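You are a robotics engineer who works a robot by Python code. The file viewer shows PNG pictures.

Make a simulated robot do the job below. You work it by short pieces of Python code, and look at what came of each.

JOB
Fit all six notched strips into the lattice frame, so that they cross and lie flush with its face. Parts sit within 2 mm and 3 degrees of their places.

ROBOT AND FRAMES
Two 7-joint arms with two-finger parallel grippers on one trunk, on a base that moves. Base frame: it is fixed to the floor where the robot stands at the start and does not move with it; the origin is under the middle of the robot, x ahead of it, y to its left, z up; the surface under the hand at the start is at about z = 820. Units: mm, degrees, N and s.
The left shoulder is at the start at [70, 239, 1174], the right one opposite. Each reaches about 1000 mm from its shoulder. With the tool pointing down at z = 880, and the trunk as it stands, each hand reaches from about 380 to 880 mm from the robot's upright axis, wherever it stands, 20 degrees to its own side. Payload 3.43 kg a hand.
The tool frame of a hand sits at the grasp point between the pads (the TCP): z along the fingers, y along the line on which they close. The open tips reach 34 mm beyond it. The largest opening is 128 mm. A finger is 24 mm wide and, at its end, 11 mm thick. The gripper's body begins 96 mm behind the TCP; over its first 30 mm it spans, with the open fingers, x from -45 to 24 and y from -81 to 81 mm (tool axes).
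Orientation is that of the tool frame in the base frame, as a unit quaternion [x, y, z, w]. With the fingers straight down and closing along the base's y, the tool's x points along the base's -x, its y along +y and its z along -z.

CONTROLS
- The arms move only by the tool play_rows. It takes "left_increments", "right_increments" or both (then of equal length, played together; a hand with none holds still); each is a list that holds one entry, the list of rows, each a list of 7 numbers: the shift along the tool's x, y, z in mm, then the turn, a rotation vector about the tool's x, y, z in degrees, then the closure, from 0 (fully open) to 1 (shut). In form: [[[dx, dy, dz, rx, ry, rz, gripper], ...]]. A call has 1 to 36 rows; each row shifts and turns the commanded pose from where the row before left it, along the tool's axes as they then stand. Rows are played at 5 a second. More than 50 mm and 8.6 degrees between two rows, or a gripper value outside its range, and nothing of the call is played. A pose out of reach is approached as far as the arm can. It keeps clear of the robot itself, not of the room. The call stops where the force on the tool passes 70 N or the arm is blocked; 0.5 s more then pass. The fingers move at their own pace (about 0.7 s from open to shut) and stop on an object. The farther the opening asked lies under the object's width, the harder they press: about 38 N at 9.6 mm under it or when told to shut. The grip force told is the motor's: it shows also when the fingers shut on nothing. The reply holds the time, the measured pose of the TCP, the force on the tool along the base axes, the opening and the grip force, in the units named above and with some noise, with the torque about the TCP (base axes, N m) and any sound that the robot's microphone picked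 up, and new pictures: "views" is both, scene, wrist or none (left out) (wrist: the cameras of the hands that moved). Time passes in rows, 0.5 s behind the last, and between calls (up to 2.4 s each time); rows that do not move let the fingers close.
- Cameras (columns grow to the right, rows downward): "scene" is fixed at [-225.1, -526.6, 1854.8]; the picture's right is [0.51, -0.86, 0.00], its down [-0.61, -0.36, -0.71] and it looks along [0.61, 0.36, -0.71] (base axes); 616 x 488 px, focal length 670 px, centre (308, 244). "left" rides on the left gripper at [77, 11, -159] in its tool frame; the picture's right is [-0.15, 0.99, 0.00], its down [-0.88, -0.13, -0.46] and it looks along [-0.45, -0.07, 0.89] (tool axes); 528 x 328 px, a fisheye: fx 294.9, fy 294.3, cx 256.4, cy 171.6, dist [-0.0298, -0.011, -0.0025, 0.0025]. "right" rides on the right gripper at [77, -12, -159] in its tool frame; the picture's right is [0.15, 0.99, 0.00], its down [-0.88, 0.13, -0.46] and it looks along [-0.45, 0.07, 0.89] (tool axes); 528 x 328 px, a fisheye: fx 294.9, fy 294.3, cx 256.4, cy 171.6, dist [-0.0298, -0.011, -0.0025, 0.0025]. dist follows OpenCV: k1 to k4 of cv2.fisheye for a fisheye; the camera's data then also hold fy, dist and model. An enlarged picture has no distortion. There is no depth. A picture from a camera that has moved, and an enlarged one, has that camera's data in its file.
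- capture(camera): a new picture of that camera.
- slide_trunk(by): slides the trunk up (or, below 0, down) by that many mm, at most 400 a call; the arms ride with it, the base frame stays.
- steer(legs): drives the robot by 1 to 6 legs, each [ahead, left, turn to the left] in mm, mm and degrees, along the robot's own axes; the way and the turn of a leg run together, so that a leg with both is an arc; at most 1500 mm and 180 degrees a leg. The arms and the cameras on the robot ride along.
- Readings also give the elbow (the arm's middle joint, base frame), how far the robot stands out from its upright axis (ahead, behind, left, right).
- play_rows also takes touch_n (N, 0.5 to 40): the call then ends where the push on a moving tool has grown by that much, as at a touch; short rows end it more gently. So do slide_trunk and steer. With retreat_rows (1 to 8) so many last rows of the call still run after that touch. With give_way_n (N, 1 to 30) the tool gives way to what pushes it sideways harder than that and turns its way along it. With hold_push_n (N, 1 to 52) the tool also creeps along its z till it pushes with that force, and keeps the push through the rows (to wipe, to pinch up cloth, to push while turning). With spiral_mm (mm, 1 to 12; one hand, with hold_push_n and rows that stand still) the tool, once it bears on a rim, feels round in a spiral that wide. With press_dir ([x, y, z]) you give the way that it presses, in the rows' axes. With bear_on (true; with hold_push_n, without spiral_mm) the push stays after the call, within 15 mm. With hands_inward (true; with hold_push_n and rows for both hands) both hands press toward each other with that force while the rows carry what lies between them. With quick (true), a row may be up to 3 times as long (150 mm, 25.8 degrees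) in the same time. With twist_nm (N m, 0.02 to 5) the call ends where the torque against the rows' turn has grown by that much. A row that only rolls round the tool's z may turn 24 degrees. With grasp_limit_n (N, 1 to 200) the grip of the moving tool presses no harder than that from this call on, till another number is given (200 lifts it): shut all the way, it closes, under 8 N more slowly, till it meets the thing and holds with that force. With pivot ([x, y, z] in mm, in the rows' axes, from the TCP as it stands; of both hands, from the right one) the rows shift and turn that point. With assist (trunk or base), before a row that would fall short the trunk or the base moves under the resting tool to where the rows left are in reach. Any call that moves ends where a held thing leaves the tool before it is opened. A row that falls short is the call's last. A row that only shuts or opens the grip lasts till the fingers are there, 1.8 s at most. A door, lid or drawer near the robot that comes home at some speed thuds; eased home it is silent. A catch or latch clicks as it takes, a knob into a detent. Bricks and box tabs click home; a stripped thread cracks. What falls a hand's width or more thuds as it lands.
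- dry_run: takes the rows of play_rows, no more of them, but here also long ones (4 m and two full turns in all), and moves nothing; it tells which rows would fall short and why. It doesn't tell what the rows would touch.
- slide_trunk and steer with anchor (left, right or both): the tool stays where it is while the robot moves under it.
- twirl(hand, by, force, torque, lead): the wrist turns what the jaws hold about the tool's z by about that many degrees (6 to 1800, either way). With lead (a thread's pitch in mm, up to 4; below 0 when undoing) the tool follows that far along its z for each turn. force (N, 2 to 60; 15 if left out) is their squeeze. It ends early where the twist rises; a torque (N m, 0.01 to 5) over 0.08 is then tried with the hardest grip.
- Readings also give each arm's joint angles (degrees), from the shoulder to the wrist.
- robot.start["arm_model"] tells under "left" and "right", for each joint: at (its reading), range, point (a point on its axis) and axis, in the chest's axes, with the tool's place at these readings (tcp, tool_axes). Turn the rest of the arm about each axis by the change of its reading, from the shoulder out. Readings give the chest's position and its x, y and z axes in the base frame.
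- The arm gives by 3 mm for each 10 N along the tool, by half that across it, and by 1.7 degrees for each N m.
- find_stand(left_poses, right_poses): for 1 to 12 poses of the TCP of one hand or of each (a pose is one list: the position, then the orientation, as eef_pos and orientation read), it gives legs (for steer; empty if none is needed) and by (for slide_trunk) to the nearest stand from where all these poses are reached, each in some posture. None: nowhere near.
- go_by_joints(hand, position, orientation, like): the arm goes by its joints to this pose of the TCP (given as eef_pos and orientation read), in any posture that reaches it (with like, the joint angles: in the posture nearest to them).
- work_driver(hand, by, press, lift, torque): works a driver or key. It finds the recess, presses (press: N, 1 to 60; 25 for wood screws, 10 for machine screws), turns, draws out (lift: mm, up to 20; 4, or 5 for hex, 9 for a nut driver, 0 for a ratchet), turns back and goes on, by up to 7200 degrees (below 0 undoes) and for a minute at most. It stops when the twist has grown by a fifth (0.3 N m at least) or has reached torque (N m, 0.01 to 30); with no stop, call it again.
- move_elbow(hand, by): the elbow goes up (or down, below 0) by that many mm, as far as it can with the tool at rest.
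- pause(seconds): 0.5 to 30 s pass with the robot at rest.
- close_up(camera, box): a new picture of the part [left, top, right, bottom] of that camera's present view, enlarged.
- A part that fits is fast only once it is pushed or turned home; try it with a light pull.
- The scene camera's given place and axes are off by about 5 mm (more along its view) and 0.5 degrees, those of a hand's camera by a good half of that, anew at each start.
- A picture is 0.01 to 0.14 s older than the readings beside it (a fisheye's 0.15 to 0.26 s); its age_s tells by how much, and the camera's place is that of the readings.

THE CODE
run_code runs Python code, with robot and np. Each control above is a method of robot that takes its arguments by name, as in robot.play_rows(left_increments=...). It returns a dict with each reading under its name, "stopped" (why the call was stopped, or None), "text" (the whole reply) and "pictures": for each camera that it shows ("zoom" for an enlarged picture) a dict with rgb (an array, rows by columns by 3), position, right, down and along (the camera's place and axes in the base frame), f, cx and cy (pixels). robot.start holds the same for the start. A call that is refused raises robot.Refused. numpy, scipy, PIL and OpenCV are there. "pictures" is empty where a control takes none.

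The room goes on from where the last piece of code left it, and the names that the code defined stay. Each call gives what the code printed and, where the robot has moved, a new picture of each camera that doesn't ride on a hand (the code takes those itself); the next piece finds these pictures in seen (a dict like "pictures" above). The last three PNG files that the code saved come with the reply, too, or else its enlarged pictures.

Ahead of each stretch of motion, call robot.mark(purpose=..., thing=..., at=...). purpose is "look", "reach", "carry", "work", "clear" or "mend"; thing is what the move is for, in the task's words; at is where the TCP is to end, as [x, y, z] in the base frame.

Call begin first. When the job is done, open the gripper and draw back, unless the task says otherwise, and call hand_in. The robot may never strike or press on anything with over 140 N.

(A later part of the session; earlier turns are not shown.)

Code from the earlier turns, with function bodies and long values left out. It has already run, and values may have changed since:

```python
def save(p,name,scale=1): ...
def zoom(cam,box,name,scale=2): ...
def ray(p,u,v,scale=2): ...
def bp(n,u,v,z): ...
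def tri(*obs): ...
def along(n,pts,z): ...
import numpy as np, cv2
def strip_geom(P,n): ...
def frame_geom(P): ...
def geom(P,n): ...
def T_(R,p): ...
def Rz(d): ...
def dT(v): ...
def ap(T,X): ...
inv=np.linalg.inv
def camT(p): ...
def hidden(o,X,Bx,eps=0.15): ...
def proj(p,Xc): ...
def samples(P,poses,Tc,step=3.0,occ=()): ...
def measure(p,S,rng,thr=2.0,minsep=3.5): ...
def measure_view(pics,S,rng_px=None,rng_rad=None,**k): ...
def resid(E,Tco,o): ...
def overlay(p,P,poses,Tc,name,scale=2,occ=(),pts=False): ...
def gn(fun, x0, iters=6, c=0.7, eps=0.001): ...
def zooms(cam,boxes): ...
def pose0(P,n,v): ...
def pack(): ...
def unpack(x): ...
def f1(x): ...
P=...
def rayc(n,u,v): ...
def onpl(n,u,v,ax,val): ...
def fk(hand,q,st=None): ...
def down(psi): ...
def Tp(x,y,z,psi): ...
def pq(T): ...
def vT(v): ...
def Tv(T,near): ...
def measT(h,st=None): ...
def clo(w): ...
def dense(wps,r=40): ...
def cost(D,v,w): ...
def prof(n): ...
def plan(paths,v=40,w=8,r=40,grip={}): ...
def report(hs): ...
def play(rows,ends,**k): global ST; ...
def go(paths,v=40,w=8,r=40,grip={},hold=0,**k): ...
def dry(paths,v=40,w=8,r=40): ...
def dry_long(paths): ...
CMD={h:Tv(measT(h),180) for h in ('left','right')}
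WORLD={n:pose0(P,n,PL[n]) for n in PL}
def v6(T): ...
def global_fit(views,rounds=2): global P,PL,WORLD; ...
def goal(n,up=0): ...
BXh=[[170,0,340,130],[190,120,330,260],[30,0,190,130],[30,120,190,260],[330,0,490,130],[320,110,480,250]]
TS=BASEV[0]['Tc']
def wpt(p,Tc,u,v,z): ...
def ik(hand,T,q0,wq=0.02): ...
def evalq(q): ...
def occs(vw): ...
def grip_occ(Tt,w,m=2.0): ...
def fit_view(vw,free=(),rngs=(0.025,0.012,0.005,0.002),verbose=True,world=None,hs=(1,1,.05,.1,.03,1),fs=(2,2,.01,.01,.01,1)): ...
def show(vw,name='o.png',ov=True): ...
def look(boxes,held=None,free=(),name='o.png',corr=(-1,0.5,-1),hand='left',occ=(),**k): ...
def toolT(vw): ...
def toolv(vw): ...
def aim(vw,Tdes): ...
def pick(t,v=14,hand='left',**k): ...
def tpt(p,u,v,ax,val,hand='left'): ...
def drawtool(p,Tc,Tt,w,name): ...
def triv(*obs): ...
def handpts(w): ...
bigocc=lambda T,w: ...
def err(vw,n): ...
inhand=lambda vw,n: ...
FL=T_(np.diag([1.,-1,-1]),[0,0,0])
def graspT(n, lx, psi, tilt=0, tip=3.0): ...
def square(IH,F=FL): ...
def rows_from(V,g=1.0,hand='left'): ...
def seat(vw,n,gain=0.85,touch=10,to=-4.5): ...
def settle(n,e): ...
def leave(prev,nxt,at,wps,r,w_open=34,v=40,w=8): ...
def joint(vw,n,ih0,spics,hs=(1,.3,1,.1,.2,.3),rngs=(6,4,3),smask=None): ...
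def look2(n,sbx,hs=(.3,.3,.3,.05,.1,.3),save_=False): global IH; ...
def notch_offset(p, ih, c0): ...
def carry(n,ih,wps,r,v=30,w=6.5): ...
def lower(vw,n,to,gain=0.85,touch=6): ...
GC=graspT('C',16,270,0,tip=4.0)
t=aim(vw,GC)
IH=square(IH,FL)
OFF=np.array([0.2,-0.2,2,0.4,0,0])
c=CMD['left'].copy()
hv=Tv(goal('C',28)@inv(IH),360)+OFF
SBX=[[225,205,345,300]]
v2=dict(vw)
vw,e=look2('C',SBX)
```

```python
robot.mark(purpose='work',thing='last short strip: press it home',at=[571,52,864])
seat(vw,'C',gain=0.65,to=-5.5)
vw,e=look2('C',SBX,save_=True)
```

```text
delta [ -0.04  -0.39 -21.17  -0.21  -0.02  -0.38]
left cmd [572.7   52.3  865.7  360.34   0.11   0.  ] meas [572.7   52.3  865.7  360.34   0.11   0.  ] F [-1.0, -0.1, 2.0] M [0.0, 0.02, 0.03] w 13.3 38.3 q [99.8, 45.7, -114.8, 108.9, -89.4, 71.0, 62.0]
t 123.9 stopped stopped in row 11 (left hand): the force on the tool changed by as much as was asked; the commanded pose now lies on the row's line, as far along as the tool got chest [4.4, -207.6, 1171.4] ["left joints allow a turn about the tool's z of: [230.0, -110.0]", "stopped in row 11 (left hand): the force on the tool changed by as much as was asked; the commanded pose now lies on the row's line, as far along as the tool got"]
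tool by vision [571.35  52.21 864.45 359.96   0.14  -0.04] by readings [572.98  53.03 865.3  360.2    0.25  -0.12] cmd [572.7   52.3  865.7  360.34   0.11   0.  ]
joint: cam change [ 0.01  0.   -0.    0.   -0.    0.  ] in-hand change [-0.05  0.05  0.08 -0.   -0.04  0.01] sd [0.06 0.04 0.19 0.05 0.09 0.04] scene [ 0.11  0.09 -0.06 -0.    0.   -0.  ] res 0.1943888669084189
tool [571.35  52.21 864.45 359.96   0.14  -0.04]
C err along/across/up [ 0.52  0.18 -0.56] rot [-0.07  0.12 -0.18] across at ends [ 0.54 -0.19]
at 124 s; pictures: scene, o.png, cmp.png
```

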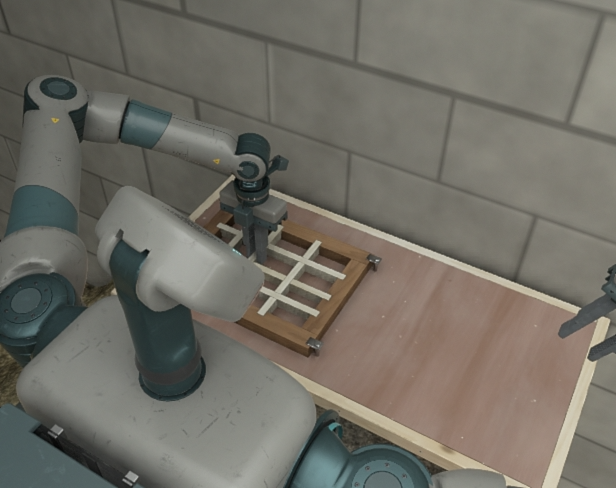

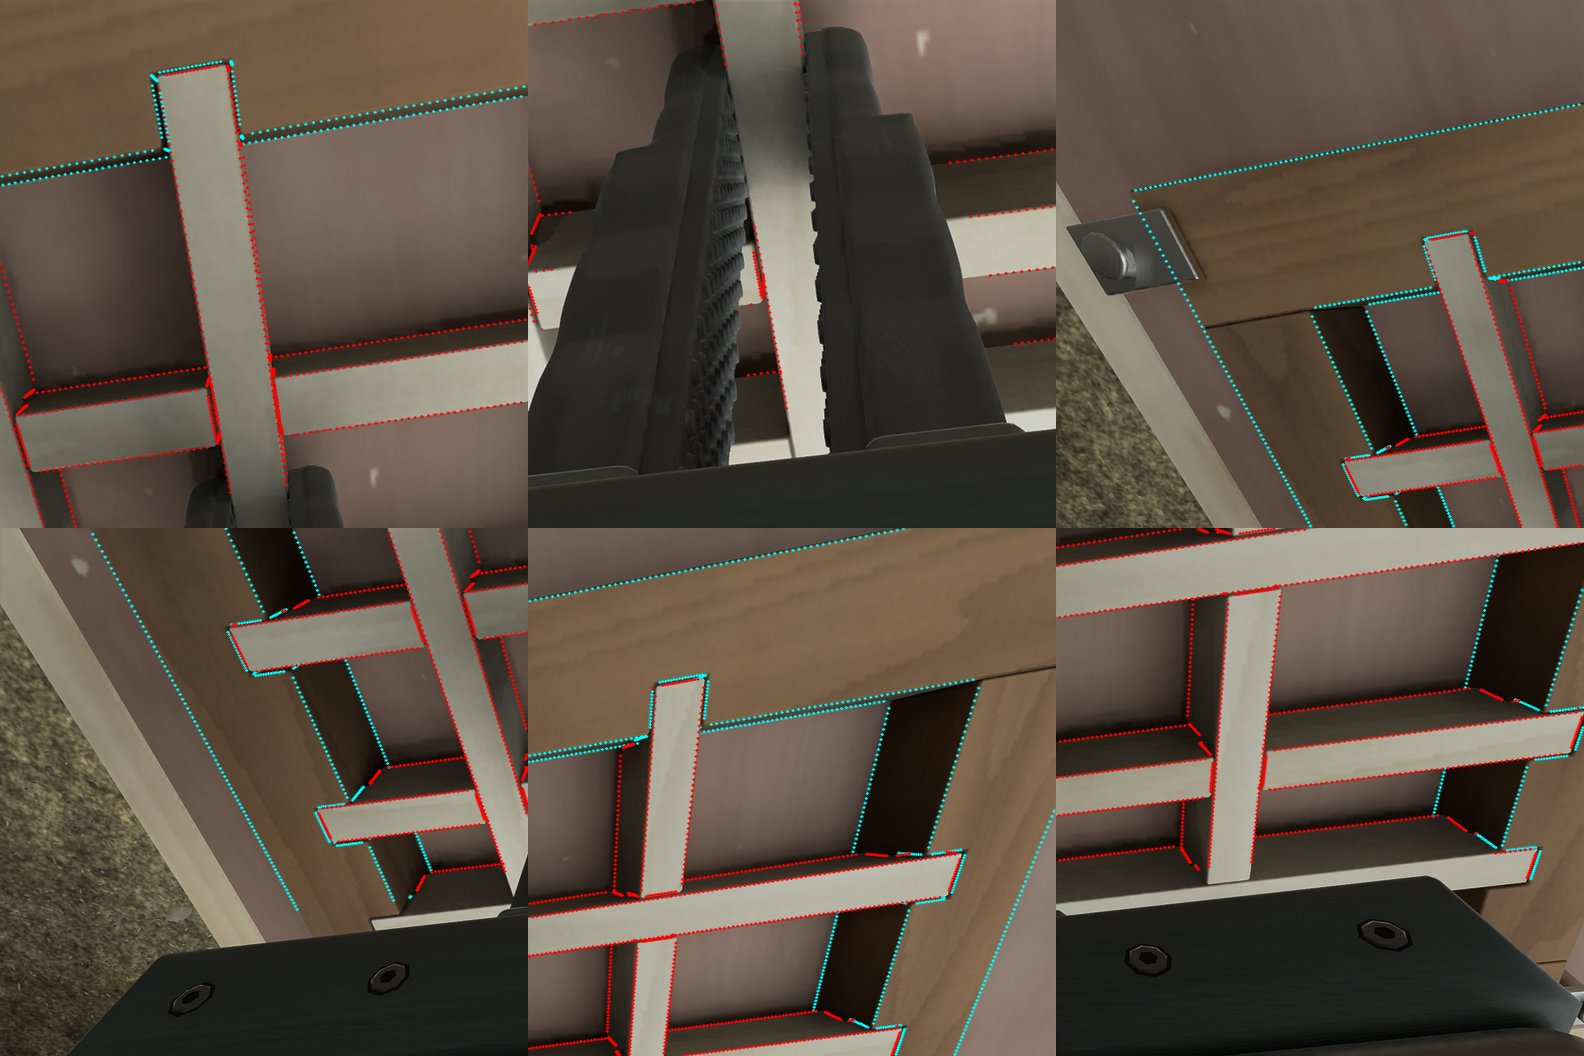

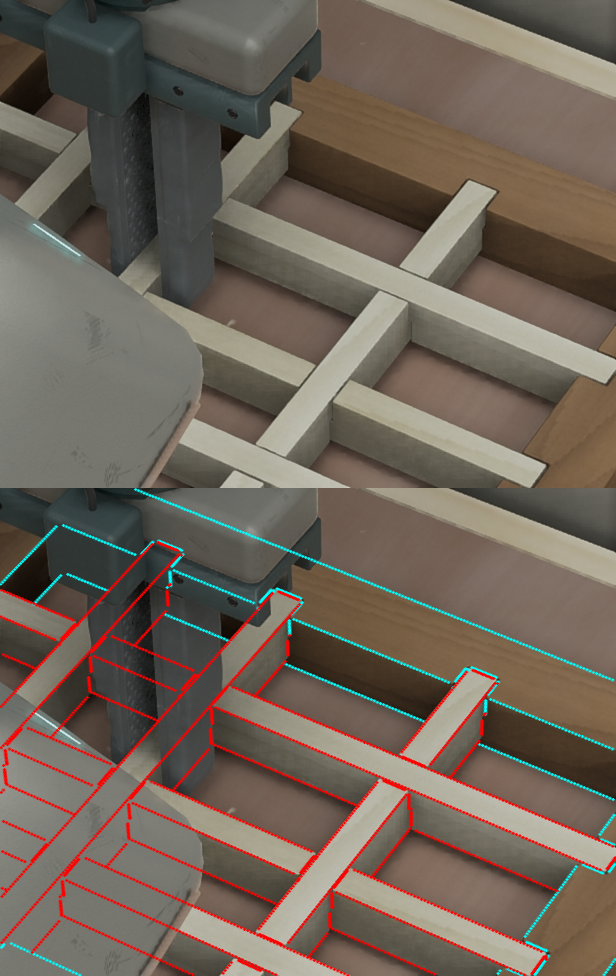

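```python
settle('C',e)
c=CMD['left'].copy();end=c+[0,0,215,0,0,0]
robot.mark(purpose='clear',thing='finished lattice',at=[float(v) for v in end[:3]])
rows,tr=plan({'left':[end]},grip={'left':lambda x,i: clo(32) if x[2]<c[2]+125 else 0.0})
rows['left']=[[0,0,0,0,0,0,clo(32)]]+rows['left']+[[0,0,0,0,0,0,0.0]]*2
play(rows,{'left':end})
vw=look([[110,0,250,120],[230,0,380,120],[340,0,450,120],[120,100,260,230],[240,100,380,220],[320,90,440,210]],name='o.bmp')
sp=zooms('scene',[[200,195,302,276],[275,228,377,309],[240,275,342,356]])
names=list('DABFEC');x=np.zeros(48);Tc0=vw['Tc'].copy();G={k:geom(P,k)[0] for k in WORLD}
sg=np.concatenate([[3,3,3,1,1,1],[.1,.1,.1,.004,.004,.004]]+[[3,3,3,3,3,3]]*6)
def ps(y): return {'fr':WORLD['fr'],**{n:goal(n)@dT(y[12+6*i:18+6*i]) for i,n in enumerate(names)}}
for rg in (6,4,3):
    o1=measure_view(vw['pics'],samples(P,ps(x),Tc0@dT(x[:6]),step=2.0,occ=occs(vw)),rng_px=rg);o2=measure_view(sp,samples(P,ps(x),TS@dT(x[6:12]),step=2.0),rng_px=rg)
    def f(y):
        q=ps(y);a=inv(Tc0@dT(y[:6]));b=inv(TS@dT(y[6:12]))
        return np.concatenate([resid(G[k],a@q[k],o) for k,o in o1.items()]+[resid(G[k],b@q[k],o) for k,o in o2.items()]),y/sg
    x,sd,r=gn(f,x)
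for i,n in enumerate(names): print(n,'mm along/across/up, deg',x[12+6*i:18+6*i])
print('scene shift (frame unmoved if ~0)',x[6:12],np.median(np.abs(r)))
zoom('left',[120,0,440,230],'final_hand');zoom('scene',[195,195,395,360],'final_scene');
```

```text
left cmd [ 572.7    52.3  1080.7   360.34    0.11    0.  ] meas [ 573.8    49.6  1078.8   360.34    0.11    0.  ] F [-0.1, -0.9, 0.5] M [-0.03, 0.02, -0.01] w 128.0 0.0 q [117.7, 45.7, -106.3, 105.5, -70.8, 88.9, 57.2]
t 126.5 stopped None chest [4.4, -208.0, 1172.0] ["left joints allow a turn about the tool's z of: [230.0, -120.0]"]
fit fr:1446/0.27 B:404/0.14 C:152/0.11 D:985/0.11 F:315/0.31 A:401/0.17 E:433/0.53  sd [0.14 0.15 0.05 0.02 0.02 0.01] change []
tool by vision [ 572.68   50.98 1078.49  359.95    0.1     0.13] by readings [ 574.25   50.72 1079.06  360.29    0.33   -0.  ] cmd [ 572.7    52.3  1080.7   360.34    0.11    0.  ]
D mm along/across/up, deg [ 0.27 -0.05 -0.1  -0.46  0.03 -0.05]
A mm along/across/up, deg [-0.13  0.15  0.23  0.27 -0.   -0.07]
B mm along/across/up, deg [ 0.05 -0.14 -0.1  -0.43 -0.01 -0.04]
F mm along/across/up, deg [ 0.09  0.36  0.04 -0.3  -0.14 -0.02]
E mm along/across/up, deg [ 0.24 -0.16 -0.07 -0.28  0.05  0.12]
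C mm along/across/up, deg [ 0.02  0.04  0.04 -0.07 -0.17 -0.23]
scene shift (frame unmoved if ~0) [-0.11  0.01  0.09  0.   -0.    0.  ] 0.14353661376581694
at 127 s; pictures: scene, final_hand.png, final_scene.png
```

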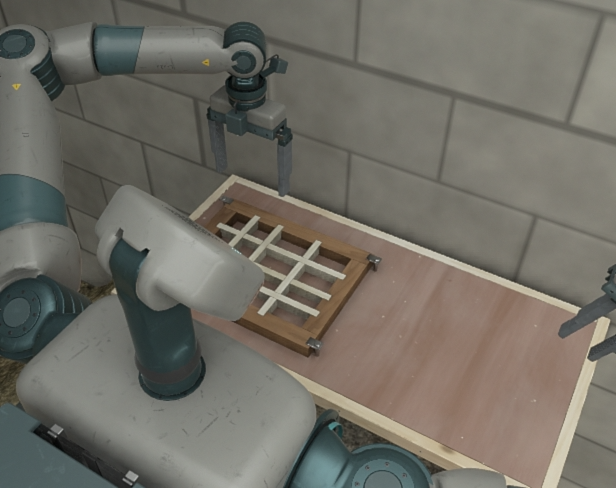

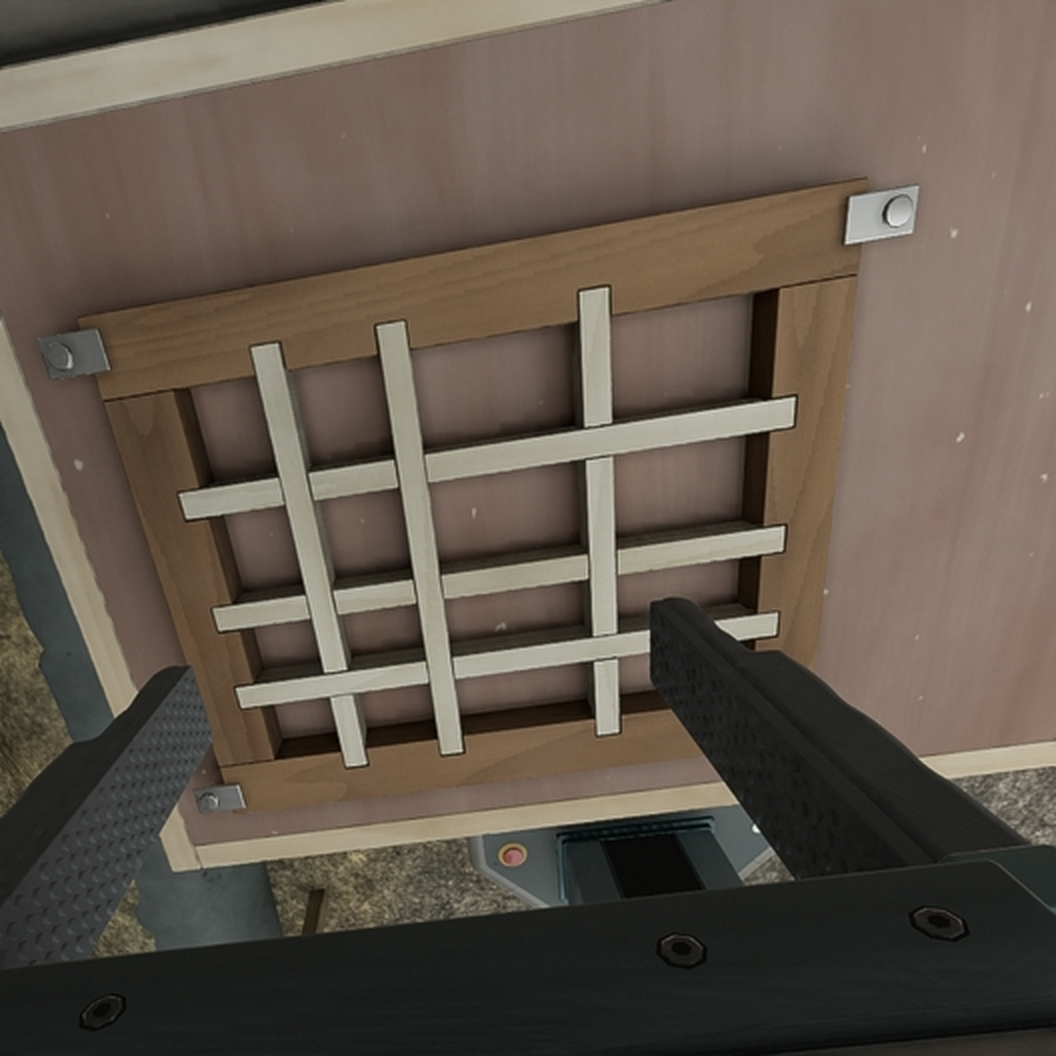

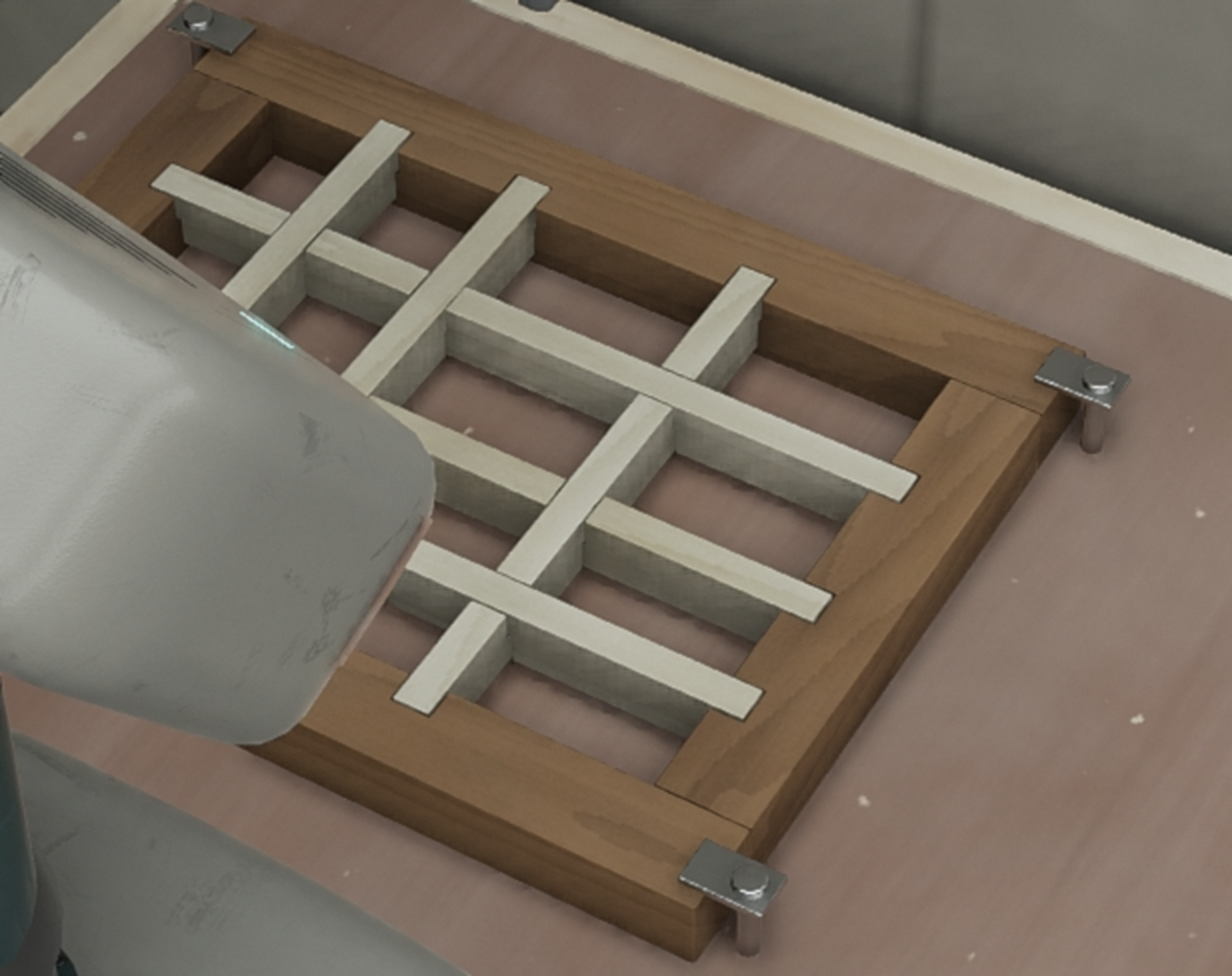

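Request:
hand_in()

```text
Handed in.
```

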